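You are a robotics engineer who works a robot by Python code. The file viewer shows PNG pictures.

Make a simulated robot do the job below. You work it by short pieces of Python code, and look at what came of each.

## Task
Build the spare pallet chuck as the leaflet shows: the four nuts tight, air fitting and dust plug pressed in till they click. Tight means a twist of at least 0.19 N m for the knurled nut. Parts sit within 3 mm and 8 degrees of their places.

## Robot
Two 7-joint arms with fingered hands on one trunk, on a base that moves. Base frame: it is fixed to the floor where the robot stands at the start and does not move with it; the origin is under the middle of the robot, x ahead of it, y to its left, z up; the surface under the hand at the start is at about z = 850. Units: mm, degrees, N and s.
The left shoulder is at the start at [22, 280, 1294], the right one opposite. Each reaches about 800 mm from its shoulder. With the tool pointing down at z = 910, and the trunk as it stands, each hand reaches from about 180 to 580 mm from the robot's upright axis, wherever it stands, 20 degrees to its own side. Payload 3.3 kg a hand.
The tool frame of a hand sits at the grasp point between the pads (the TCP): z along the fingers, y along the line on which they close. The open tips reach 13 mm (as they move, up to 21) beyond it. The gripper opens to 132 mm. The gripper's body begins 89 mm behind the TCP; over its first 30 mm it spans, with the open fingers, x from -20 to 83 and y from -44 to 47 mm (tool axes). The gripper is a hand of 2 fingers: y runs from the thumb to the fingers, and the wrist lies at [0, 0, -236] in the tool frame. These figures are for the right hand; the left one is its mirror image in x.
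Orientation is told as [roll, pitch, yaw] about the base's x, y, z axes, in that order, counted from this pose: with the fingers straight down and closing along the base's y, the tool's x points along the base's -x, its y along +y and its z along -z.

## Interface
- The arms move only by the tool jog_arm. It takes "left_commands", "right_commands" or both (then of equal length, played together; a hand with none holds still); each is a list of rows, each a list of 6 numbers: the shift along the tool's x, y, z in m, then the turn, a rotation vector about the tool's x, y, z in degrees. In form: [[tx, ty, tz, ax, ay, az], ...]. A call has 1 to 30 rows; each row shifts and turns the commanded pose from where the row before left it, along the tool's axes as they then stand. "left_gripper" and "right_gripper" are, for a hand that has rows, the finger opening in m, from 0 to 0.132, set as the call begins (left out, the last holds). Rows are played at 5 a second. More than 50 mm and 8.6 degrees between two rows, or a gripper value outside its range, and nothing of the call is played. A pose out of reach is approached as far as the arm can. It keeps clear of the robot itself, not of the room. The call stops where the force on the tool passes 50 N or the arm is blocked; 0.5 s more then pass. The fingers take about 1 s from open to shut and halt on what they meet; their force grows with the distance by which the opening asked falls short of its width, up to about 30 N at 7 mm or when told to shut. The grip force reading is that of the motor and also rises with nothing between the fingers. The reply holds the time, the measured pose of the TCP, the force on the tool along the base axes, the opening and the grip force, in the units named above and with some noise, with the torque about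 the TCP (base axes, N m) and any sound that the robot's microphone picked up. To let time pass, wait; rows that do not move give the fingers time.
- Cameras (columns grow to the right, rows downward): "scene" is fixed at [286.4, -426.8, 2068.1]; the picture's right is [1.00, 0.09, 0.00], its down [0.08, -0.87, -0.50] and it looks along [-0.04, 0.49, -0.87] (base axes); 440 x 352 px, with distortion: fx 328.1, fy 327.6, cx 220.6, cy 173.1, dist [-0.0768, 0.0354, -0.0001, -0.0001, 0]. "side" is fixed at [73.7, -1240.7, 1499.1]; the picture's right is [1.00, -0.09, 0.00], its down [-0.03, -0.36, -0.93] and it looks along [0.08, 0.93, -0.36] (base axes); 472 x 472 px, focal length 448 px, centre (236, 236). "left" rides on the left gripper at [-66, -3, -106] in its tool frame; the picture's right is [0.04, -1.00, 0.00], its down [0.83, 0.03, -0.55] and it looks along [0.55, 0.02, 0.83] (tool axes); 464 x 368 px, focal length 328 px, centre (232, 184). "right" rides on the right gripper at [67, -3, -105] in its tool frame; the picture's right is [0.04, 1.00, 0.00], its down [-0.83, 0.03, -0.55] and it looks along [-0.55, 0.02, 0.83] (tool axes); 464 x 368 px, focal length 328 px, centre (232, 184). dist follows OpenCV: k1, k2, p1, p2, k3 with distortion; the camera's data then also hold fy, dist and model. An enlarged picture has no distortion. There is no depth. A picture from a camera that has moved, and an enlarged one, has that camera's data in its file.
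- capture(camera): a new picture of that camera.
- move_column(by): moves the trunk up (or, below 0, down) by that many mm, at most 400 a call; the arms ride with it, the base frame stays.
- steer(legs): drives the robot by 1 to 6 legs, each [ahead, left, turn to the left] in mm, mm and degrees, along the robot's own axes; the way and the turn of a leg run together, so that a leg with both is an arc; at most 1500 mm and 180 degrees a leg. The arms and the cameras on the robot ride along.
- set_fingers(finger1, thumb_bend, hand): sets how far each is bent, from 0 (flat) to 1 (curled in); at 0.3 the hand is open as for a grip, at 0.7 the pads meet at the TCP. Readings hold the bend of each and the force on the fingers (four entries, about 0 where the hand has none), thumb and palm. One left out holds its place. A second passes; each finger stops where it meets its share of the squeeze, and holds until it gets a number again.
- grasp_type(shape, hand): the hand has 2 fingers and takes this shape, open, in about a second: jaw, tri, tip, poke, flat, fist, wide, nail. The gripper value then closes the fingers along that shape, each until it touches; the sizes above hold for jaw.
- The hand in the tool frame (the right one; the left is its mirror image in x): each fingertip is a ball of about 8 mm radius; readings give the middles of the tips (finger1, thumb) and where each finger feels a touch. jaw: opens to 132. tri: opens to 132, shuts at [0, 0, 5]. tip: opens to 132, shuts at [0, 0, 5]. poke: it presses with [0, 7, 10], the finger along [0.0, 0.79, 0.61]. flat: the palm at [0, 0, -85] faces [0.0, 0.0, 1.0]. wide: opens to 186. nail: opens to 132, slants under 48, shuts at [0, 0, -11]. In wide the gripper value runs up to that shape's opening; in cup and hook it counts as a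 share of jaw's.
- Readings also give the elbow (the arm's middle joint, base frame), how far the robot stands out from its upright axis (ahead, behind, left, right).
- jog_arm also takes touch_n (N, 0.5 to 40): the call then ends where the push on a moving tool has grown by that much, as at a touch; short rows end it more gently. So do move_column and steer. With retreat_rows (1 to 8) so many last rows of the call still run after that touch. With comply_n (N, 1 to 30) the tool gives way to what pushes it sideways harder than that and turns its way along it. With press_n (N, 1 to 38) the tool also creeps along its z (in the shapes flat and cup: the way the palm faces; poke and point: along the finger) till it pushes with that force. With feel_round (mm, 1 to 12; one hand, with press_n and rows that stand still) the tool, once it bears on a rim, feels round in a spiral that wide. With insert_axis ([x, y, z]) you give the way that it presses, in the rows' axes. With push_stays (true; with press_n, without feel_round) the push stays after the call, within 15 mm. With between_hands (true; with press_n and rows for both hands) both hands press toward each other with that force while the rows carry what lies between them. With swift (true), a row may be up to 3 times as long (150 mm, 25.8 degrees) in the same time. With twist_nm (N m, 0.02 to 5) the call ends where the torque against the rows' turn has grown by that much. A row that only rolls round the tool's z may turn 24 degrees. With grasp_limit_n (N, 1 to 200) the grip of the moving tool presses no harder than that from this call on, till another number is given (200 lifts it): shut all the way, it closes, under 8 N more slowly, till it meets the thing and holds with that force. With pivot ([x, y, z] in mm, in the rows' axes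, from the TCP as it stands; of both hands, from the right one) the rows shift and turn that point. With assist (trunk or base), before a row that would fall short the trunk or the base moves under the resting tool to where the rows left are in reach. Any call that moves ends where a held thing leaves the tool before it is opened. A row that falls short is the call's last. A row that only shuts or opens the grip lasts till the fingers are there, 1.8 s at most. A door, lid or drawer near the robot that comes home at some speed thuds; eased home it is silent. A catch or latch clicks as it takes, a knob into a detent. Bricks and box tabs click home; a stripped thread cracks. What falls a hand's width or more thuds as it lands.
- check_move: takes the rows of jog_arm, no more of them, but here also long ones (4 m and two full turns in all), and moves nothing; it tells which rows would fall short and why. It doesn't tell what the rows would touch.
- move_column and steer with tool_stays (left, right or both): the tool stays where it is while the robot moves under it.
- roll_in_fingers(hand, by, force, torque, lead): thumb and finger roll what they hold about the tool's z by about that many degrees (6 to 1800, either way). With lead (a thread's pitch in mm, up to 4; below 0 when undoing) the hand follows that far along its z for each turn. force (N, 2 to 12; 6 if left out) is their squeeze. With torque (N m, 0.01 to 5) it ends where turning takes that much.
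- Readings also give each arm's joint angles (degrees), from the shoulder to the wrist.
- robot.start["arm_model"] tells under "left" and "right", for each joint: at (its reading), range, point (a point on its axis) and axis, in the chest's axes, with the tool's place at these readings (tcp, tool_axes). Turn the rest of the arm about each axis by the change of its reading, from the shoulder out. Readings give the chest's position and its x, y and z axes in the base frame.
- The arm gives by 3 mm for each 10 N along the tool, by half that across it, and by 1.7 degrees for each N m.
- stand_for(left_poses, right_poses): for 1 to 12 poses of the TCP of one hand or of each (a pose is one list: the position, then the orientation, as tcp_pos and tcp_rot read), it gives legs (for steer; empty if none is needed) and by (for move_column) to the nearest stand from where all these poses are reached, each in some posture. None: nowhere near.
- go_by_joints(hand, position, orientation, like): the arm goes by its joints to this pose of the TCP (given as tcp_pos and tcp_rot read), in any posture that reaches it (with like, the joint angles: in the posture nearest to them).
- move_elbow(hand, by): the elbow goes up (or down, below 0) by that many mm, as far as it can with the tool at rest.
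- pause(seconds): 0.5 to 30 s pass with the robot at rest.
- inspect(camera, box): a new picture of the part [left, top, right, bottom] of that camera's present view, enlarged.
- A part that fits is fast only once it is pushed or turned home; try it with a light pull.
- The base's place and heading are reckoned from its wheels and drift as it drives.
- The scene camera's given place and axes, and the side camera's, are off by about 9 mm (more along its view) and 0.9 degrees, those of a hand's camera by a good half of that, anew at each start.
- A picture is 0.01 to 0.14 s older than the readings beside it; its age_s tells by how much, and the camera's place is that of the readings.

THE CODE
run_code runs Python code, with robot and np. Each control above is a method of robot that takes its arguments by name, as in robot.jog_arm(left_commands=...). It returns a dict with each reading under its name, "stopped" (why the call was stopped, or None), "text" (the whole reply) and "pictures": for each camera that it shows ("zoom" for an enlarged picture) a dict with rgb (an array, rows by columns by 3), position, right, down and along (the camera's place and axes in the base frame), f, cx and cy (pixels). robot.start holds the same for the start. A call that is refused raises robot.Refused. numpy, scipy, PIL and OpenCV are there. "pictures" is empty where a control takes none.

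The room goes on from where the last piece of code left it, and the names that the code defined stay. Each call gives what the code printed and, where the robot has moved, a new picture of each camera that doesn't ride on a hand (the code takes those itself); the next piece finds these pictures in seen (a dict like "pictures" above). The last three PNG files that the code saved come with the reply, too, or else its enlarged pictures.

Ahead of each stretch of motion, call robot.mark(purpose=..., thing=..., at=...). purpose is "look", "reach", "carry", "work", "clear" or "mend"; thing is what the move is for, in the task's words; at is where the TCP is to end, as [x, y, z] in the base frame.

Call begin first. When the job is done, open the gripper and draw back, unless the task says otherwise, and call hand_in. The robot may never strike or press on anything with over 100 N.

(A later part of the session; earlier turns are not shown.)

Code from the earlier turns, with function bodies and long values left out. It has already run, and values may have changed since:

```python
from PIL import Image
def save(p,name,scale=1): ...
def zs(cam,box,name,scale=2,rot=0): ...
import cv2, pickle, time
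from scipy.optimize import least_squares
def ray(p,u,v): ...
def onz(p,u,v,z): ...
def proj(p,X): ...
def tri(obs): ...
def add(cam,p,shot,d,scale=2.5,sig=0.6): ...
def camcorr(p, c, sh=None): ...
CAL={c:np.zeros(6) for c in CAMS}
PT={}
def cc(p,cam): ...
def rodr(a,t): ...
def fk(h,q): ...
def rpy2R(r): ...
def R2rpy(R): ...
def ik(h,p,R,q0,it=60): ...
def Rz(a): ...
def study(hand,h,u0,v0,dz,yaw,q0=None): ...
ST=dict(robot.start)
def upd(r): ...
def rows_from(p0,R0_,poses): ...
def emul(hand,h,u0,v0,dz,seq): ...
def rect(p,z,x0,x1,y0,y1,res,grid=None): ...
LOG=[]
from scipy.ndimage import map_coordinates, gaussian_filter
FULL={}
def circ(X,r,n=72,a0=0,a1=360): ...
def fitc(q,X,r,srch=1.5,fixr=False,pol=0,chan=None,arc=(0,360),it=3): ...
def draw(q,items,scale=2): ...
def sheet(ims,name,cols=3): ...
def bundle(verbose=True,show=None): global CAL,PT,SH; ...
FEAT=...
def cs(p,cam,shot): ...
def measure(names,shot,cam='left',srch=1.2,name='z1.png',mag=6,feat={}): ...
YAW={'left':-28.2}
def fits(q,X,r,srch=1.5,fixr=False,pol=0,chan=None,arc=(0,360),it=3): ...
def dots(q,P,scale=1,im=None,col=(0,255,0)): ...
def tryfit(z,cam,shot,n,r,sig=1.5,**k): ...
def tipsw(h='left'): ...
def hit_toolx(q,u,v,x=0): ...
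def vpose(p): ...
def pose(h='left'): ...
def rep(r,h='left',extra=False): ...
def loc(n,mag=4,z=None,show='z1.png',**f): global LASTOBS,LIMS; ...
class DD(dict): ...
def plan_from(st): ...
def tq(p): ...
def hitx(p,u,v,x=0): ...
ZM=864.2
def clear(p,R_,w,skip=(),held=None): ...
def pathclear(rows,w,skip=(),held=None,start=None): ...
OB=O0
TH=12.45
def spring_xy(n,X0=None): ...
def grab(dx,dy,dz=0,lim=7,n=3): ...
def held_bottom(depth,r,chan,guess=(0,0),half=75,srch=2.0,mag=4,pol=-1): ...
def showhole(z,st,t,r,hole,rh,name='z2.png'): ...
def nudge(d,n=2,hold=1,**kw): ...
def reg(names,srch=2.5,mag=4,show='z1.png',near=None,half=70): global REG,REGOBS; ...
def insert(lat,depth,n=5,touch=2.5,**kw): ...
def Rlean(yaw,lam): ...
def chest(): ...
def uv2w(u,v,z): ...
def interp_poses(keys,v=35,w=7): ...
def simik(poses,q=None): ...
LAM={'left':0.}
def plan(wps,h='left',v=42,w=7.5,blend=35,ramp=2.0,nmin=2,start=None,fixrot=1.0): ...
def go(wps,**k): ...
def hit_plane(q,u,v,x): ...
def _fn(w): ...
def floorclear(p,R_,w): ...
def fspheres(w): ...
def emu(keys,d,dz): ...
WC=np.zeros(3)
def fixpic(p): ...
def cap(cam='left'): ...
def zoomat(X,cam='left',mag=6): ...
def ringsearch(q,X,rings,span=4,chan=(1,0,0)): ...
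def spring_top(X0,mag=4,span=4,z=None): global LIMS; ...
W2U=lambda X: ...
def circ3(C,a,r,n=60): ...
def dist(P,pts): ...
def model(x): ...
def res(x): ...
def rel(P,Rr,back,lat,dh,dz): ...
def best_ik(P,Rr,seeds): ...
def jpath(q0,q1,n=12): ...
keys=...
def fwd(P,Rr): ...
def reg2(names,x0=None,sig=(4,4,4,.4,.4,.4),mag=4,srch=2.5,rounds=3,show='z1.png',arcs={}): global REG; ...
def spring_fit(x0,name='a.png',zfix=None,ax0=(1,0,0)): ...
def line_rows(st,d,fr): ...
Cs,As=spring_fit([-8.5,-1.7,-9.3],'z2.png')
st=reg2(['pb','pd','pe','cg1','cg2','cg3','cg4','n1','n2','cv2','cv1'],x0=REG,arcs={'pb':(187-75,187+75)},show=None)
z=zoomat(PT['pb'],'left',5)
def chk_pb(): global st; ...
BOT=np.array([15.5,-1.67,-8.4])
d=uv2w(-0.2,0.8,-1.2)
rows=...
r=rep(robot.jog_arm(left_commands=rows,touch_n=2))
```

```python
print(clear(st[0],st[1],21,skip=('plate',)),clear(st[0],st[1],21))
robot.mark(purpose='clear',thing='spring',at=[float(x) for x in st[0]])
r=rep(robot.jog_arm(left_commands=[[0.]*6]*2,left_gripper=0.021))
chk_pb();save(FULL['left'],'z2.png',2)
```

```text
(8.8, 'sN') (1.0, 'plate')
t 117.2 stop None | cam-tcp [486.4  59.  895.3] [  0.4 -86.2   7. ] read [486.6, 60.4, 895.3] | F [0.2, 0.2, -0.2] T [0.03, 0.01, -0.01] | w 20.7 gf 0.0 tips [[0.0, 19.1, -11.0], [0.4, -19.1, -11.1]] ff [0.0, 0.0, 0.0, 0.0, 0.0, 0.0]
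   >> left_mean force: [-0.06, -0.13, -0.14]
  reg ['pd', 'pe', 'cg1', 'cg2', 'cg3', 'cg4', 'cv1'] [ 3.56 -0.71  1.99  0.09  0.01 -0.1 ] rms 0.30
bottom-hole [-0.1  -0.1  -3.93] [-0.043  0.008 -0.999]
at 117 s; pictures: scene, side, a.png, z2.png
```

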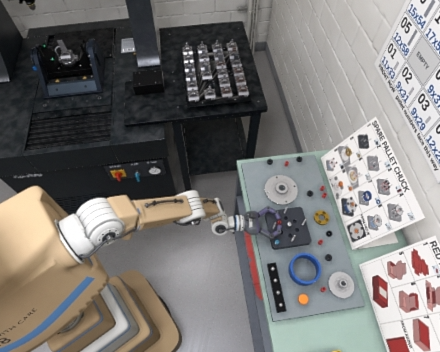

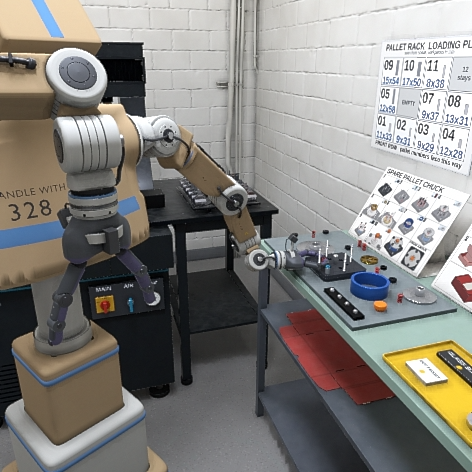

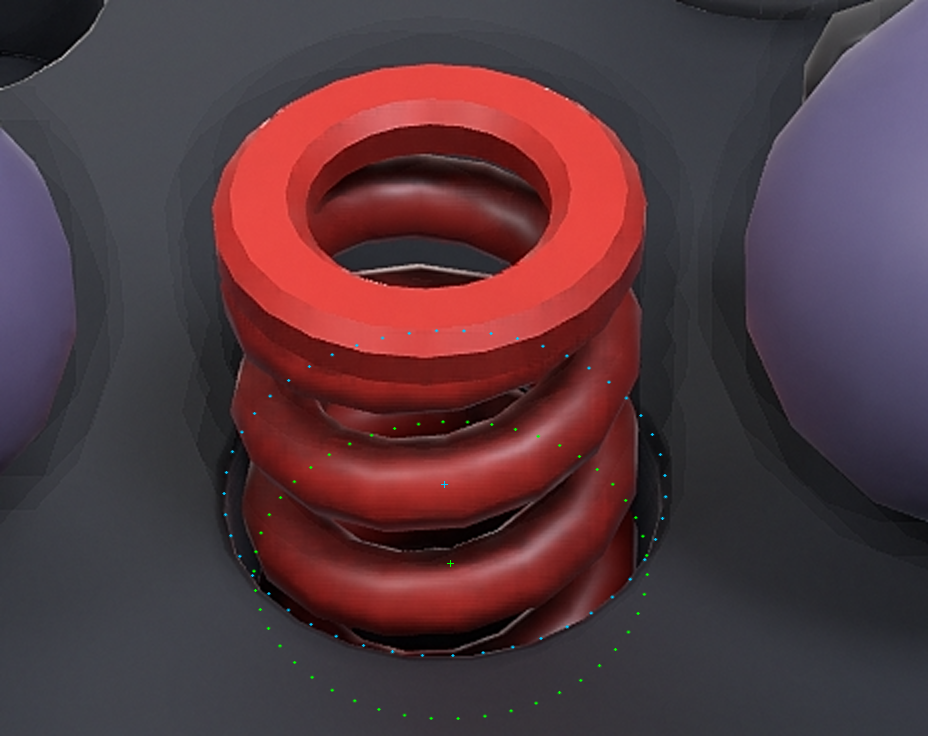

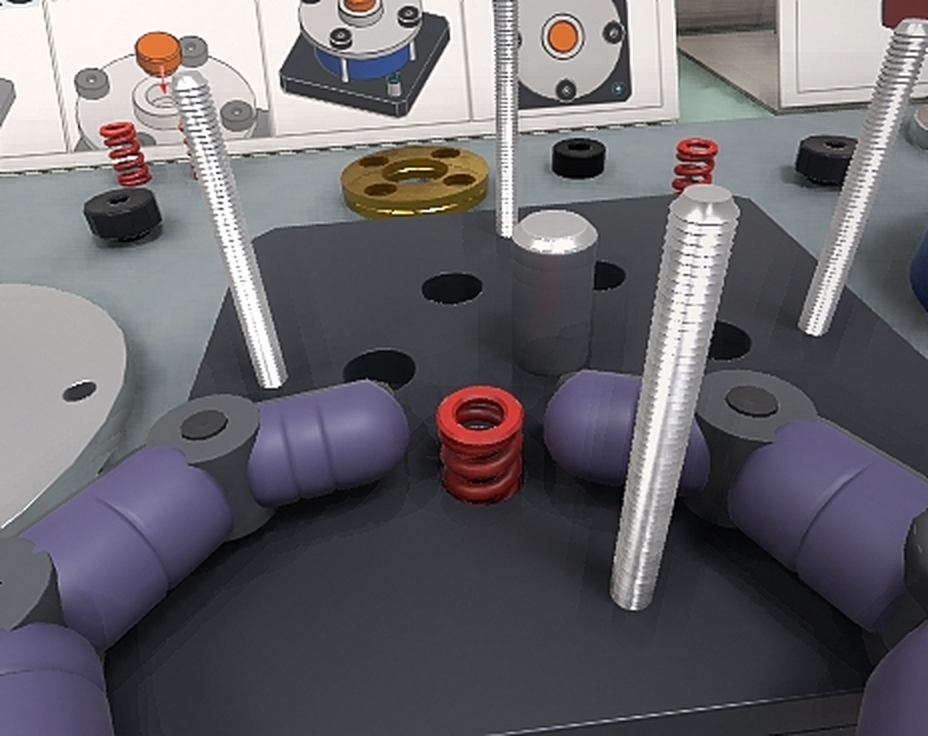

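```python
z=zoomat(PT['pb']+[0,0,14],'left',4);q=camcorr(z,CAL['left'],REG)
for zz in [899,900,900.5,901,902]:
    X,s=ringsearch(q,np.r_[PT['pb'][:2],zz],[(4.55,0),(6.5,0)],2.5);print(zz,W2U(X-PT['pb']).round(2),round(s,2))
OB['in_pb']=(PT['pb'][:2].copy(),7.4,900.3)
SHAPE='jaw'
def pock_clear(n,yaw,others,w=19,ztip=897.5):
    added=[]
    for o in others:
        if 'in_'+o not in OB: OB['in_'+o]=(PT[o][:2].copy(),7.4,900.3);added.append('in_'+o)
    best=min((clear(np.r_[PT[n][:2],ztip+4.7+h],Rlean(yaw,0),w,skip=('plate',)) for h in (0,8,16,30,45)),key=lambda x:x[0])
    for a in added: del OB[a]
    return best
for n,oth in [('pa',['pf']),('pa',[]),('pc',['pd']),('pd',[]),('pd',['pc','pe']),('pe',['pd','pf']),('pe',[]),('pf',['pa','pe'])]:
    o=[(pock_clear(n,y,oth),y) for y in range(60,240,4)];o.sort(key=lambda x:-x[0][0]);print(n,oth,o[:4])
SHAPE='nail'
```

```text
899 [ 1.19  0.05 12.71] 0.83
900 [ 0.1   0.17 13.71] 0.85
900.5 [-0.49  0.21 14.21] 0.84
901 [-1.03  0.25 14.71] 0.81
902 [-2.24  0.39 15.71] 0.71
pa ['pf'] [((3.0, 'post'), 168), ((2.7, 'in_pb'), 172), ((1.9, 'in_pb'), 176), ((1.7, 'in_pb'), 208)]
pa [] [((3.0, 'post'), 168), ((2.7, 'in_pb'), 172), ((1.9, 'in_pb'), 176), ((1.7, 'in_pb'), 208)]
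pc ['pd'] [((4.8, 'in_pb'), 104), ((4.5, 'in_pd'), 100), ((3.7, 'in_pb'), 108), ((3.4, 'in_pd'), 96)]
pd [] [((14.2, 'post'), 192), ((13.4, 'sF'), 196), ((12.4, 'post'), 188), ((10.7, 'sL'), 200)]
pd ['pc', 'pe'] [((3.0, 'post'), 168), ((2.7, 'in_pe'), 172), ((1.8, 'in_pe'), 176), ((1.7, 'in_pe'), 208)]
pe ['pd', 'pf'] [((3.4, 'post'), 216), ((2.5, 'in_pd'), 212), ((1.8, 'in_pd'), 176), ((1.7, 'sF'), 108)]
pe [] [((14.5, 'post'), 192), ((13.0, 'sR'), 188), ((12.8, 'post'), 196), ((11.0, 'post'), 200)]
pf ['pa', 'pe'] [((4.8, 'in_pe'), 104), ((4.5, 'in_pa'), 100), ((3.7, 'in_pe'), 108), ((3.4, 'in_pa'), 96)]
at 117 s; pictures: 803_zoom.png
```

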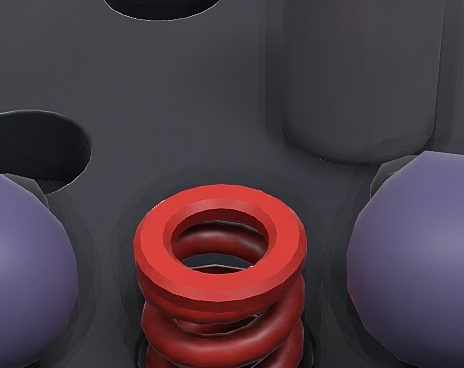

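```python
st=reg2(['pd','pe','cg1','cg2','cg3','cg4','cv1'],x0=REG,show=None)
P2=uv2w(515,195,945);st2=fwd(P2,Rlean(160,0));print(W2U(st2[0]))
YAW['left']=TH-5;LAM['left']=86
up=st[0]+[0,0,78]
wps=[(up,TH-5,86),(uv2w(420,-45,985),22,55),(uv2w(310,0,975),55,8),(st2[0],140,0)]
rows=line_rows(st,[0,0,70],[5,12,18,20,15])
stU=(st[0]+[0,0,70],st[1])
rows2=plan([(uv2w(425,-45,985),22,58),(uv2w(310,0,975),55,8),(st2[0],140,0)],start=stU,w=8.3,ramp=1.0)
rows=rows+rows2;print(len(rows),pathclear(rows,21,start=st,skip=('plate',)),robot.check_move(left_commands=rows)['text'][:200])
assert len(rows)<=30 and 'every row' in robot.check_move(left_commands=rows)['text'] and pathclear(rows,21,start=st,skip=('plate',))[0]>2.5
robot.mark(purpose='clear',thing='spring',at=[float(x) for x in st2[0]])
r=rep(robot.jog_arm(left_commands=rows));YAW['left']=140;LAM['left']=0;print(r['left_joint angles'])
```

```text
reg ['pd', 'pe', 'cg1', 'cg2', 'cg3', 'cg4', 'cv1'] [ 3.56 -0.72  2.    0.09  0.01 -0.1 ] rms 0.30
[312.15279685  -3.32042248 945.        ]
28 (1.5, 'in_pb', 0) every row is in reach
left fingertips at the last pose, as now bent (base frame): [[290.0, 52.0, 953.0], [314.0, 81.0, 953.0]]
Traceback (most recent call last):
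  File "code107", line 10, in <module>
    assert len(rows)<=30 and 'every row' in robot.check_move(left_commands=rows)['text'] and pathclear(rows,21,start=st,skip=('plate',))[0]>2.5
           ^^^^^^^^^^^^^^^^^^^^^^^^^^^^^^^^^^^^^^^^^^^^^^^^^^^^^^^^^^^^^^^^^^^^^^^^^^^^^^^^^^^^^^^^^^^^^^^^^^^^^^^^^^^^^^^^^^^^^^^^^^^^^^^^^^^^
AssertionError
at 117 s; pictures: scene, side, 808_zoom.png, 809_zoom.png, 810_zoom.png
```

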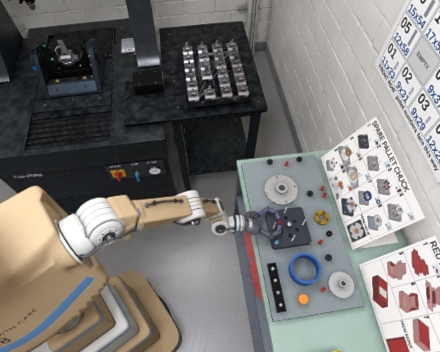

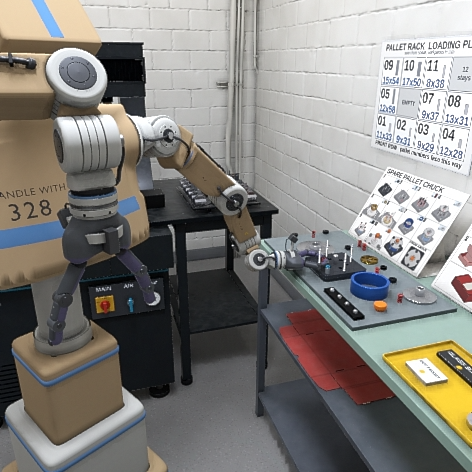

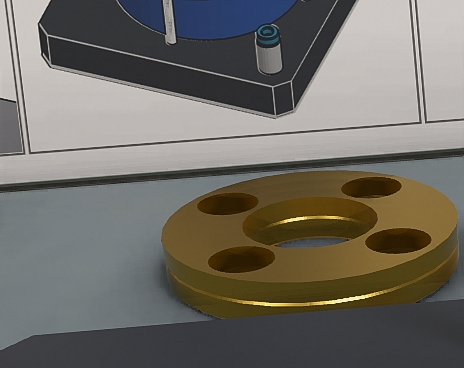

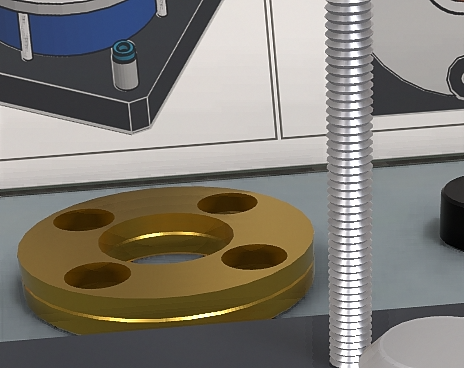

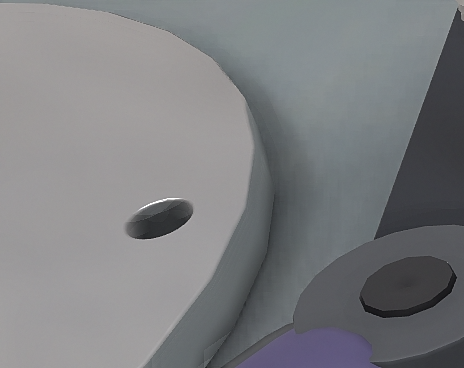

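```python
pc_=pathclear(rows,21,start=st,skip=('plate','in_pb'));print(pc_);assert pc_[0]>4
robot.mark(purpose='clear',thing='spring',at=[float(x) for x in st2[0]])
r=rep(robot.jog_arm(left_commands=rows));YAW['left']=140;LAM['left']=0;print(r['left_joint angles'])
save(FULL['left'],'a.png',1)
```

```text
(8.9, 'sN', 0)
t 123.3 stop None | cam-tcp [305.2  65.2 946.9] [  0.2   0.2 139.8] read [303.5, 66.2, 943.2] | F [0.3, 0.4, 0.1] T [-0.04, 0.01, 0.02] | w 20.7 gf 0.1 tips [[0.0, 19.1, -11.0], [0.4, -19.1, -11.1]] ff [0.0, 0.0, 0.1, 0.1, 0.0, 0.1]
[78.8, 113.7, -107.4, 88.6, -61.9, 5.3, -16.3]
at 123 s; pictures: scene, side, a.png
```

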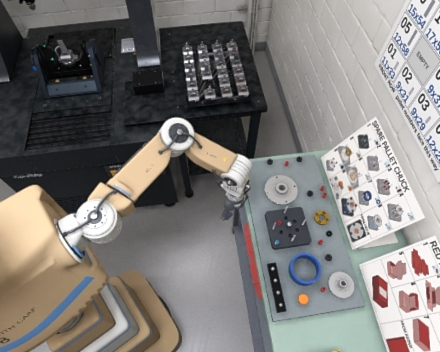

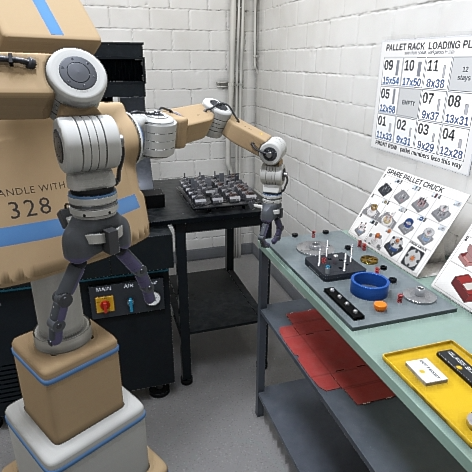

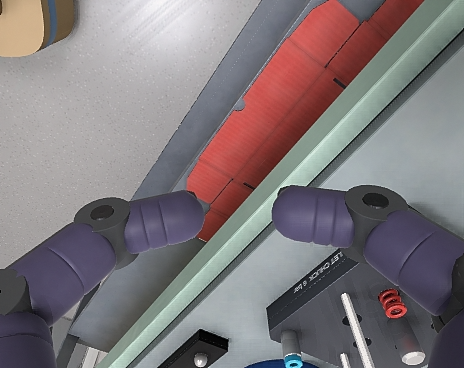

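```python
robot.mark(purpose='reach',thing='spring',at=[float(x) for x in P2])
r=rep(robot.grasp_type(shape='tip',hand='left'));SHAPE='jaw'
x,y,hd=ST['robot x, y, heading'];tg=np.array([73.,-254.,-28.1]);dh=tg[2]-hd
d=Rz(-hd)@np.array([tg[0]-x,tg[1]-y,0]);th=np.radians(dh);leg=Rz(-dh/2)@d/(np.sin(th/2)/(th/2));print(leg,dh)
r=rep(robot.steer(legs=[[float(leg[0]),float(leg[1]),float(dh)]]));print(r['robot x, y, heading'])
YAW['left']=R2rpy(pose()[1])[2]
q=cc(FULL['left'],'left')
items=[(PT[n],FEAT[n]['r']) for n in ['cv1','cv2','cv3','cv4','n2','n3','n4','sp6','sp4','sp5']]
Image.fromarray(draw(q,items,2)).save('a.png')
```

```text
t 124.2 stop None | cam-tcp [305.   65.2 946.3] [  0.2   0.1 139.9] read [302.4, 66.6, 942.3] | F [0.3, 0.3, 0.4] T [0.0, 0.0, -0.04] | w 126.2 gf 0.2 tips [[0.3, 71.8, 6.2], [0.0, -73.2, 5.0]] ff [0.1, 0.1, 0.0, 0.0, 0.1, 0.0]
[208.01203416 254.54356829   0.        ] 20.6
t 127.0 stop None | cam-tcp [446.4 309.7 945.4] [  0.1   0.  161. ] read [443.5, 311.4, 943.3] | F [0.0, 0.4, 0.3] T [0.03, 0.02, 0.03] | w 131.3 gf 0.0 tips [[-0.2, 74.0, 4.9], [0.2, -74.5, 5.1]] ff [0.0, 0.0, 0.1, 0.0, 0.0, 0.0]
[72.7, -254.1, -27.1]
at 127 s; pictures: scene, side, a.png
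```

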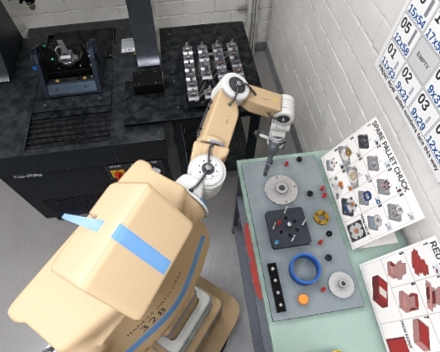

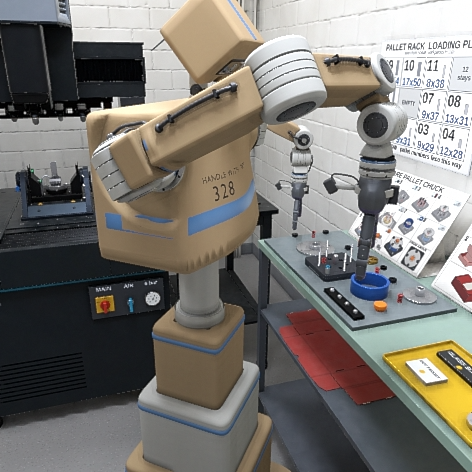

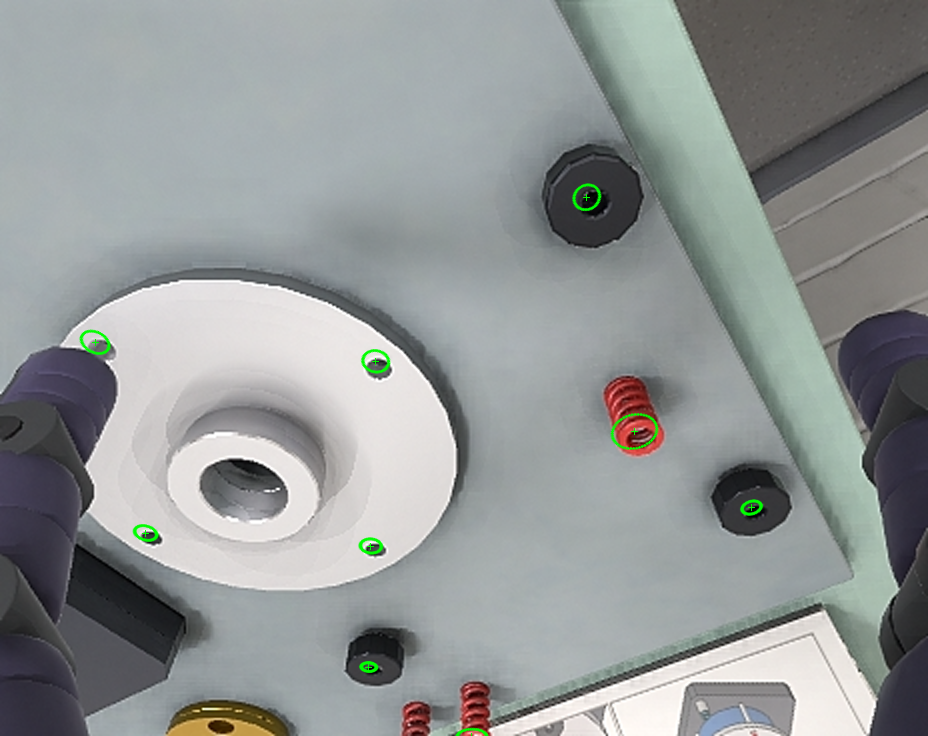

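```python
st=reg2(['cv1','cv2','cv3','cv4','n4','n3','n2'],x0=[-2,-1,0,0,0,0],sig=(4,4,1,.15,.15,.4),srch=2.0,show=None)
print(st[0]-pose()[0],WC)
WC[:2]+=(st[0]-pose()[0])[:2];cap()
st=reg2(['cv1','cv2','cv3','cv4','n4','n3','n2'],sig=(2,2,1,.15,.15,.2),srch=2.0,show=None)
def spring_top2(X0,span=3):
    zz=zoomat(X0,'left',4);q=camcorr(zz,CAL['left'],REG)
    X,s=ringsearch(q,X0,[(4.55,0),(6.5,0)],span);print('  spring top',X.round(2),'d',(X-X0).round(2),'score %.2f'%s)
    Image.fromarray(draw(q,[(X,4.55),(X,6.5),(np.r_[X[:2],ZM],7,(0,200,255))],1)).save('z1.png');return X
X6=spring_top2(np.r_[PT['sp6'][:2],888.2])
```

```text
reg ['cv1', 'cv2', 'cv3', 'cv4', 'n4', 'n3', 'n2'] [-3.01 -0.77 -0.67  0.05 -0.16 -0.1 ] rms 2.05
[-2.77193777 -0.78507058 -0.52052294] [ 3.13001034 -0.27362052  0.        ]
  reg ['cv1', 'cv2', 'cv3', 'cv4', 'n4', 'n3', 'n2'] [-0.33 -0.11 -0.74  0.06 -0.18 -0.08] rms 2.06
  spring top [518.57 335.41 888.2 ] d [0.73 0.19 0.  ] score 0.64
at 127 s; pictures: z1.png
```

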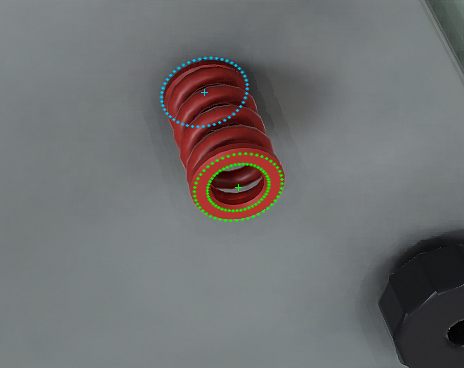

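```python
st=reg2(['cv1','cv2','cv3','cv4'],sig=(2,2,.7,.1,.1,.2),srch=2.0,show=None)
for n in ['n2','n3','n4']:
    zz=zoomat(PT[n],'left',5);X,r_,e=fitc(camcorr(zz,CAL['left'],REG),PT[n],3.2,srch=1.5,pol=1,it=4);print(n,(X-PT[n]).round(2),r_,e)
X6=spring_top2(np.r_[PT['sp6'][:2],888.2]);PT['sp6']=X6
AIM=np.array([0.3,-0.45,0])
def spring_tool(X0,st=None):
    """standing spring's top in the tool frame, from the present picture"""
    X=spring_top2(X0);p,R_=st or pose();t=R_.T@(X-p);print('  in tool',t.round(2));return X,t
Rg=Rlean(170,0);E=np.r_[X6[:2],904]-Rg@AIM
robot.mark(purpose='reach',thing='spring',at=[float(E[0]),float(E[1]),886.5])
r=go([(E+[-8,-3,22],168),(E,170)],grip=26,hold=1,pk=dict(start=st,v=25),w=60,skip=('sp6',))
st=reg2(['cv2','cv3','n2','n3'][:2],sig=(2,2,.7,.1,.1,.1),srch=2.0,show=None)
X,t=spring_tool(X6,st);save(FULL['left'],'a.png',2)
```

```text
reg ['cv1', 'cv2', 'cv3', 'cv4'] [-0.39  1.29  0.43 -0.01 -0.02 -0.15] rms 0.83
n2 [0.09 0.54 0.  ] 3.15814515045076 0.07746213406990672
n3 [0.23 1.01 0.  ] 3.2062951931312482 0.04651492507798071
n4 [-0.7   1.74  0.  ] 3.2675998588190067 0.04884785465767122
  spring top [518.78 336.49 888.2 ] d [0.94 1.27 0.  ] score 0.63
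t 129.0 stop None | cam-tcp [518.  339.  902.5] [  0.1   0.3 169.9] read [519.4, 340.3, 900.4] | F [0.0, 0.5, 0.9] T [0.02, -0.01, -0.02] | w 29.7 gf 0.0 tips [[-0.4, 18.9, 4.4], [0.8, -27.2, 5.0]] ff [0.1, 0.0, 0.0, 0.1, 0.1, 0.0]
   rows 8 clear (26.6, 'cov', 6) err cam [-0.8  4.1 -1. ] read [ 0.7  2.9 -1. ] q [74.6, 92.1, -120.1, 58.6, -48.5, 22.3, -7.8]
  reg ['cv2', 'cv3'] [ 1.27  0.98 -0.19 -0.01 -0.05 -0.42] rms 1.57
  spring top [519.05 336.68 888.2 ] d [0.27 0.19 0.  ] score 0.61
  in tool [ 0.22  2.83 14.21]
at 129 s; pictures: scene, side, z1.png, a.png
```

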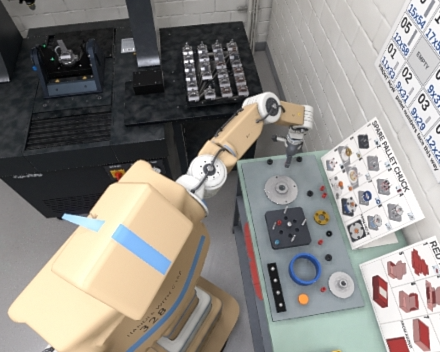

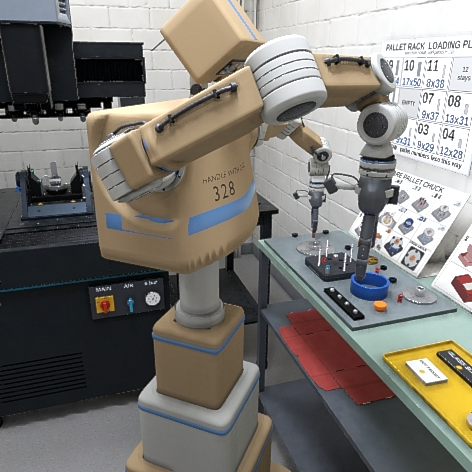

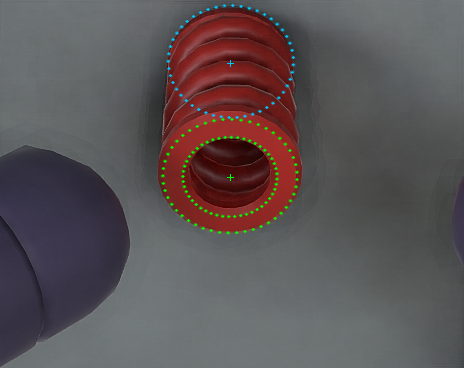

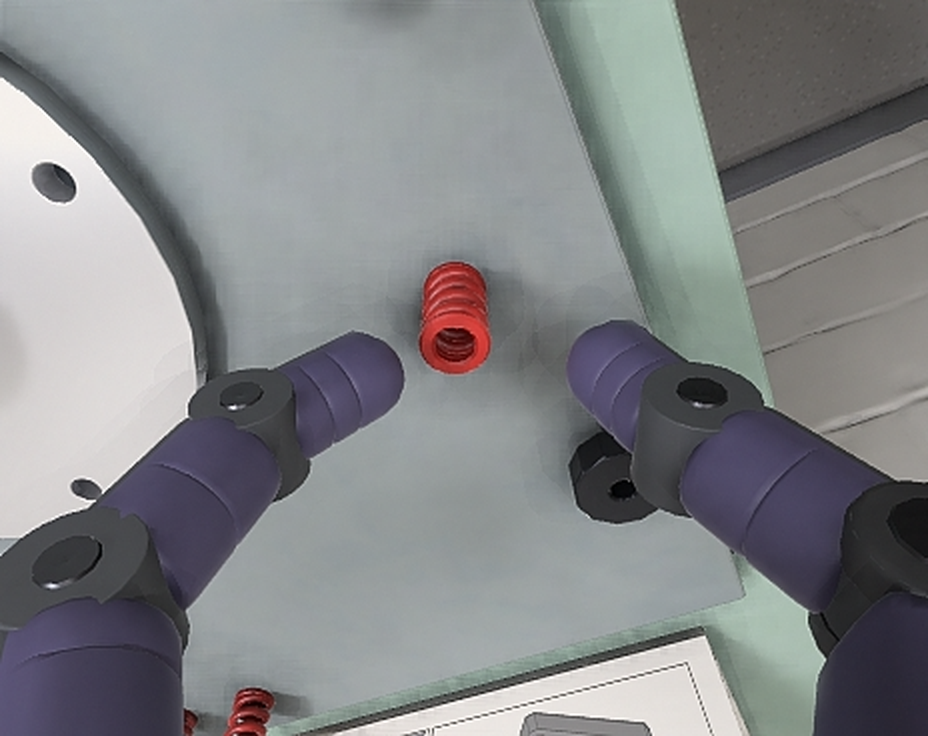

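```python
r=robot.capture(camera='left');print(r['text'][:900]);cap();save(FULL['left'],'a.png',2)
```

```text
taken
at 129 s; pictures: a.png
```

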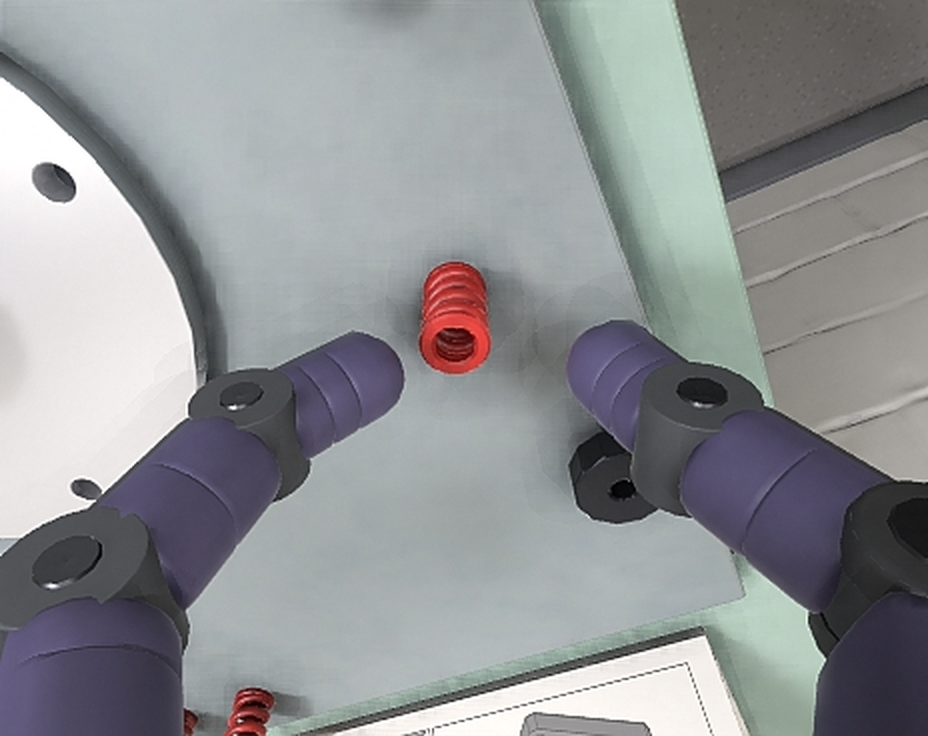

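```python
for l in LOG[-3:]: print(' | '.join(x.replace('left_','') for x in l.split('\n') if x.startswith(keys)))
print(robot.start.get('left_bend'),[k for k in robot.start.keys()])
```

```text
t: 124.2 | tcp_pos: [302.4, 66.6, 942.3] | contact_force: [0.3, 0.3, 0.4] | gripper_width: 126.2 | gripper_force: 0.2 | shape: tip | bend: [0.31, 0.32] | finger forces: [0.1, 0.1, 0.0, 0.0, 0.1, 0.0] | fingertips: [[0.3, 71.8, 6.2], [0.0, -73.2, 5.0]]
t: 127.0 | tcp_pos: [443.5, 311.4, 943.3] | contact_force: [0.0, 0.4, 0.3] | gripper_width: 131.3 | gripper_force: 0.0 | shape: tip | bend: [0.3, 0.3] | finger forces: [0.0, 0.0, 0.1, 0.0, 0.0, 0.0] | fingertips: [[-0.2, 74.0, 4.9], [0.2, -74.5, 5.1]]
t: 129.0 | tcp_pos: [519.4, 340.3, 900.4] | contact_force: [0.0, 0.5, 0.9] | gripper_width: 29.7 | gripper_force: 0.0 | shape: tip | bend: [0.63, 0.59] | finger forces: [0.1, 0.0, 0.0, 0.1, 0.1, 0.0] | fingertips: [[-0.4, 18.9, 4.4], [0.8, -27.2, 5.0]]
[0.3, 0.3] ['stopped', 'text', 't', 'left_tcp_pos', 'left_tcp_rot', 'left_contact_force', 'left_ft_torque', 'left_gripper_width', 'left_gripper_force', 'left_shape', 'left_bend', 'left_finger forces', 'left_fingertips', 'left_joint angles', 'left_elbow', 'right_tcp_pos', 'right_tcp_rot', 'right_contact_force', 'right_ft_torque', 'right_gripper_width', 'right_gripper_force', 'right_shape', 'right_bend', 'right_finger forces', 'right_fingertips', 'right_joint angles', 'right_elbow', 'trunk travel left (down, up)', 'robot x, y, heading', 'stands out', 'chest position', 'chest axes', 'pictures', 'arm_model']
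at 129 s; pictures: none, as the robot has not moved
```

```python
t=np.array([0.22,2.83,14.6]);st=pose()
def tool_rows(d,fr,latn=2):
    fr=np.array(fr,float)/np.sum(fr);lat=np.zeros(len(fr));lat[:latn]=1/latn
    return [[float(d[0]*l/1000),float(d[1]*l/1000),float(d[2]*f/1000),0.,0.,0.] for f,l in zip(fr,lat)]
d=[t[0]-AIM[0],t[1]-AIM[1]-0.7,t[2]+1.4];print(d)
r=rep(robot.jog_arm(left_commands=tool_rows(d,[1,3,5,4,2])+[[0.]*6],left_gripper=0.023,touch_n=3))
REG=np.zeros(6);X,t=spring_tool(X6);save(FULL['left'],'a.png',2);print(r['left_bend'])
```

```text
[np.float64(-0.07999999999999999), np.float64(2.58), np.float64(16.0)]
t 130.5 stop None | cam-tcp [517.7 335.7 888.8] [ -0.1   0.3 170.1] read [518.4, 335.8, 885.4] | F [-0.4, -0.2, -0.3] T [0.02, 0.04, 0.02] | w 23.2 gf 0.1 tips [[0.5, 20.8, 5.0], [0.2, -19.6, 5.0]] ff [0.0, 0.0, 0.1, 0.1, 0.0, 0.0]
  spring top [518.72 337.05 888.2 ] d [-0.06  0.56  0.  ] score 0.67
  in tool [ 0.8  -1.55  0.62]
[0.63, 0.63]
at 131 s; pictures: scene, side, z1.png, a.png
```

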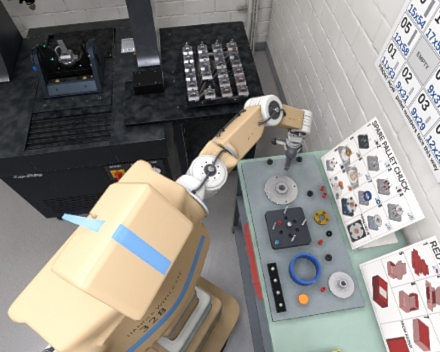

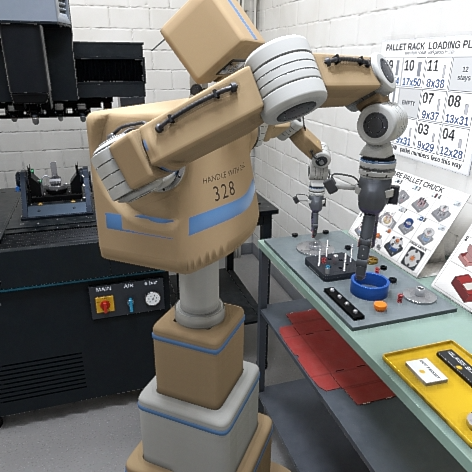

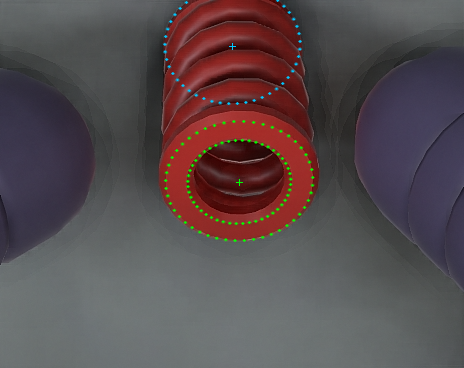

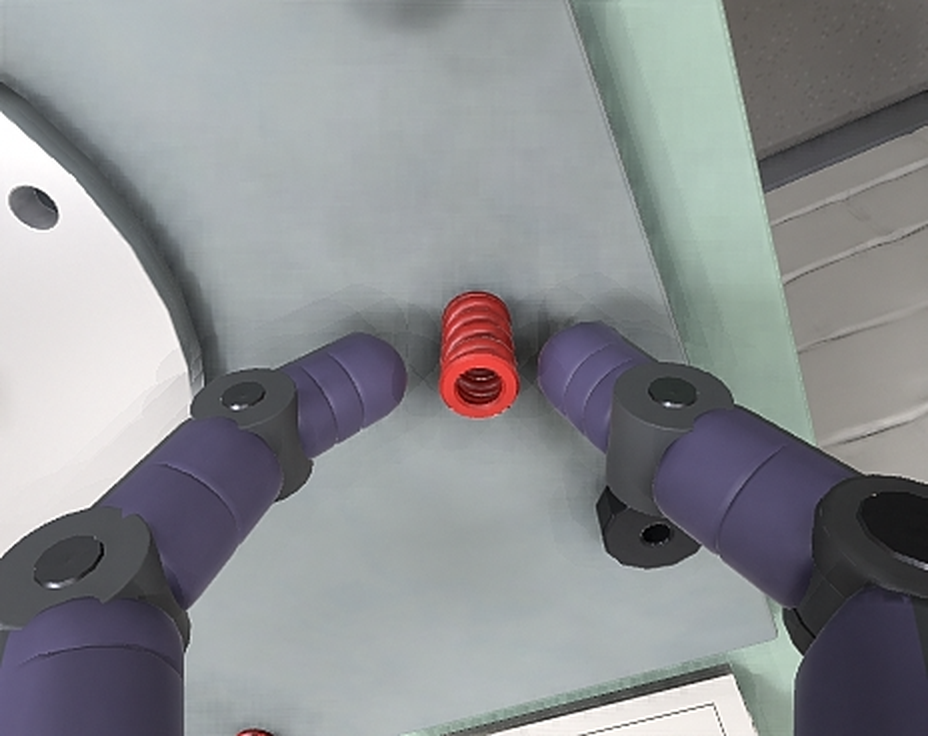

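```python
def ring_meas(q,C,e1,e2,r,chan,srch=0.35,arc=(0,360),n=120,pol=0):
    """edge points (pixels) near a circle"""
    im=gaussian_filter(np.asarray(q['rgb']).astype(float)@np.array(chan,float),0.8)
    a=np.radians(np.linspace(arc[0],arc[1],n,endpoint=False));N=np.cos(a)[:,None]*e1+np.sin(a)[:,None]*e2;s=np.linspace(-srch,srch,29)
    P=C+N[:,None]*(r+s)[None,:,None];uv=proj(q,P.reshape(-1,3))-0.5
    V=map_coordinates(im,[uv[:,1],uv[:,0]],order=1,mode='nearest').reshape(n,-1);G=np.gradient(V,axis=1);g=np.abs(G) if pol==0 else np.maximum(pol*G,0)
    j=g.argmax(1);gm=g.max(1);wv=np.maximum(g-0.6*gm[:,None],0)*(np.abs(np.arange(29)[None]-j[:,None])<7);off=(wv*s).sum(1)/np.maximum(wv.sum(1),1e-9)
    ok=(gm>0.3*np.median(gm))&(j>1)&(j<27)
    return proj(q,C+N*(r+off)[:,None])[ok]
def plane_r(q,uv,C,a):
    o=q['position'];D=np.array(q['along'])+np.outer((uv[:,0]-q['cx'])/q['f'],q['right'])+np.outer((uv[:,1]-q['cy'])/q['f'],q['down'])
    P=o+D*((C-o)@a/(D@a))[:,None];return np.linalg.norm(P-C,axis=1)
def stand_fit(t0,a=None,fixz=False,RR=(4.51,6.45,6.95),name='z1.png',tilt=False):
    p,R_=pose();a0=R_.T@np.array([0,0,-1.]) if a is None else np.array(a,float);C=np.array(t0,float);a=a0.copy()
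    z=zoomat(p+R_@(C+a*9),'left',5);q=tq(z)
    for it in range(4):
        e1=np.cross([0,1,0],a);e1/=np.linalg.norm(e1);e2=np.cross(a,e1);sr=0.5 if it==0 else 0.3
        U1=ring_meas(q,C,e1,e2,RR[0],(1,0,0),sr);U2=ring_meas(q,C,e1,e2,RR[1],(1,0,0),min(sr,0.3))
        U3=ring_meas(q,C+23.5*a,e1,e2,RR[2],(1,-.5,-.5),1.2 if it<2 else 0.5,arc=(110,250),n=50,pol=-1)
        def ax(x): 
            b=a0+np.r_[x[3:5],0]*tilt;return b/np.linalg.norm(b)
        f=lambda x:np.r_[plane_r(q,U1,x[:3],ax(x))-RR[0],plane_r(q,U2,x[:3],ax(x))-RR[1],plane_r(q,U3,x[:3]+23.5*ax(x),ax(x))-RR[2],(x[2]-t0[2])*(10 if fixz else 0.001),x[3:5]*0.01]
        s=least_squares(f,np.r_[C,(a-a0)[:2]],loss='cauchy',f_scale=0.06);C=s.x[:3];a=ax(s.x)
    I=cv2.resize(np.asarray(z['rgb']).astype('uint8'),None,fx=2,fy=2,interpolation=cv2.INTER_CUBIC)
    for U in(U1,U2,U3):
        for u,v in U*2: cv2.circle(I,(int(u),int(v)),1,(0,255,0),-1)
    Image.fromarray(I).save(name)
    print('  spring top in tool',C.round(2),'tilt',np.degrees(a[:2]).round(1),'bottom',(C+24*a).round(2),'radii',[np.median(plane_r(q,U,c_,a)).round(3) for U,c_ in((U1,C),(U2,C),(U3,C+23.5*a))],'med %.3f'%np.median(np.abs(s.fun)))
    return C,a
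C,a=stand_fit(t);C2,_=stand_fit(t,fixz=True,name='z2.png')
```

```text
spring top in tool [-0.38 -1.51 -1.05] tilt [-0.3  0.1] bottom [-0.49 -1.47 22.95] radii [np.float64(4.502), np.float64(6.442), np.float64(6.949)] med 0.039
  spring top in tool [-0.38 -1.51 -1.04] tilt [-0.3  0.1] bottom [-0.49 -1.47 22.96] radii [np.float64(4.501), np.float64(6.442), np.float64(6.951)] med 0.038
at 131 s; pictures: z1.png, z2.png
```

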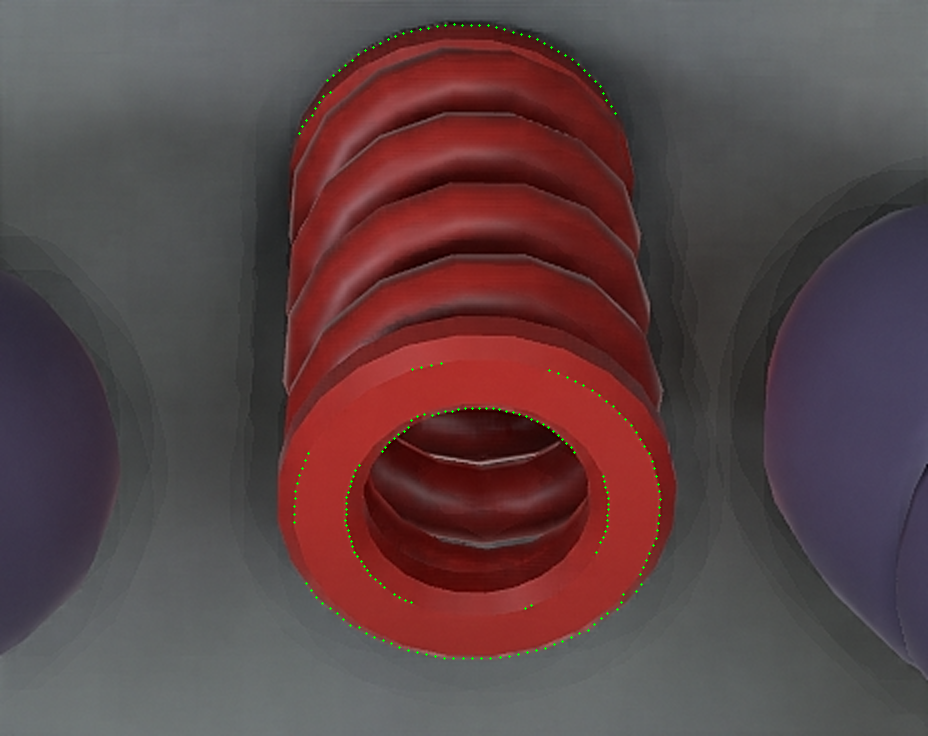

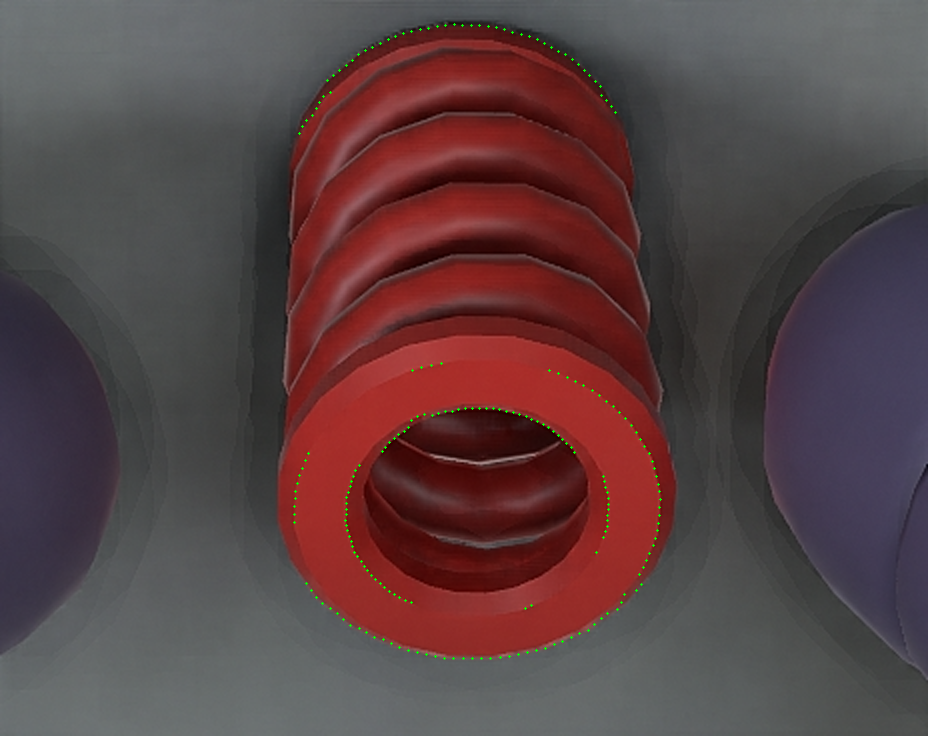

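```python
r=rep(robot.jog_arm(left_commands=[[0,-0.0005,0.0006,0,0,0]]+[[0.]*6],left_gripper=0.018))
REG=np.zeros(6);X,t=spring_tool(X6);C,a=stand_fit(t,name='a.png')
```

```text
t 131.6 stop None | cam-tcp [517.6 334.3 886.8] [  0.    0.2 170. ] read [520.9, 337.0, 884.0] | F [0.1, -0.6, 0.3] T [0.0, 0.0, -0.01] | w 17.8 gf 0.1 tips [[-0.7, 16.9, 5.4], [0.0, -17.1, 5.3]] ff [0.1, 0.1, 0.0, 0.1, 0.0, 0.0]
  spring top [517.3  335.88 888.2 ] d [-1.48 -0.61  0.  ] score 0.72
  in tool [-0.53 -1.53 -1.42]
  spring top in tool [-1.12 -1.5  -2.23] tilt [-0.2 -0. ] bottom [-1.23 -1.5  21.77] radii [np.float64(4.505), np.float64(6.427), np.float64(6.955)] med 0.042
at 132 s; pictures: scene, side, z1.png, a.png
```

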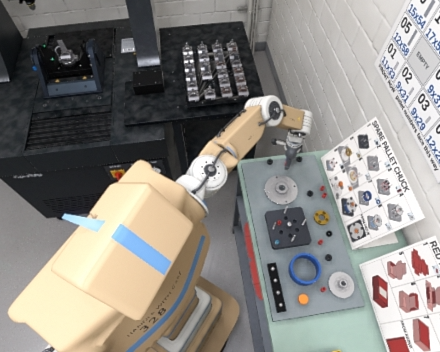

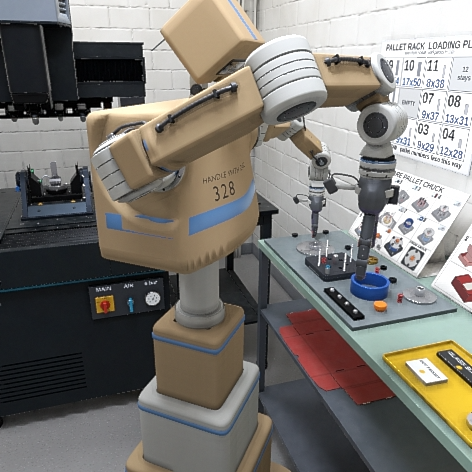

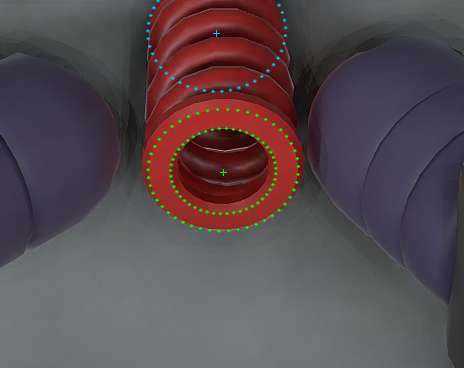

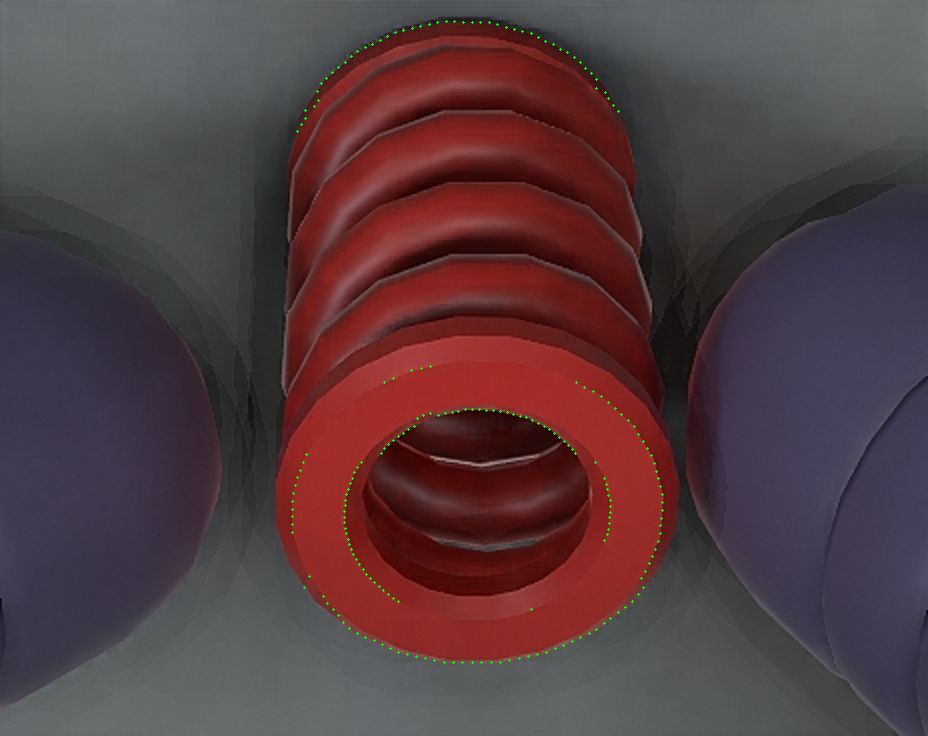

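```python
r=rep(robot.jog_arm(left_commands=[[-0.0009,-0.0003,0,0,0,0]]+[[0.]*6]))
REG=np.zeros(6);X,t=spring_tool(X6);C,a=stand_fit(t,name='a.png')
```

```text
t 132.1 stop None | cam-tcp [518.6 335.  885.9] [ -0.    0.2 170. ] read [519.1, 337.1, 883.8] | F [0.2, 0.0, -0.1] T [0.02, 0.0, 0.02] | w 18.3 gf 0.0 tips [[0.0, 17.1, 5.0], [0.0, -17.1, 5.3]] ff [0.1, 0.0, 0.0, 0.1, 0.0, 0.1]
  spring top [518.17 336.05 888.2 ] d [-0.61 -0.44  0.  ] score 0.70
  in tool [-0.57 -0.95 -2.33]
  spring top in tool [-0.62 -0.9  -2.4 ] tilt [-0.2  0. ] bottom [-0.72 -0.89 21.6 ] radii [np.float64(4.513), np.float64(6.434), np.float64(6.957)] med 0.042
at 132 s; pictures: scene, side, z1.png, a.png
```

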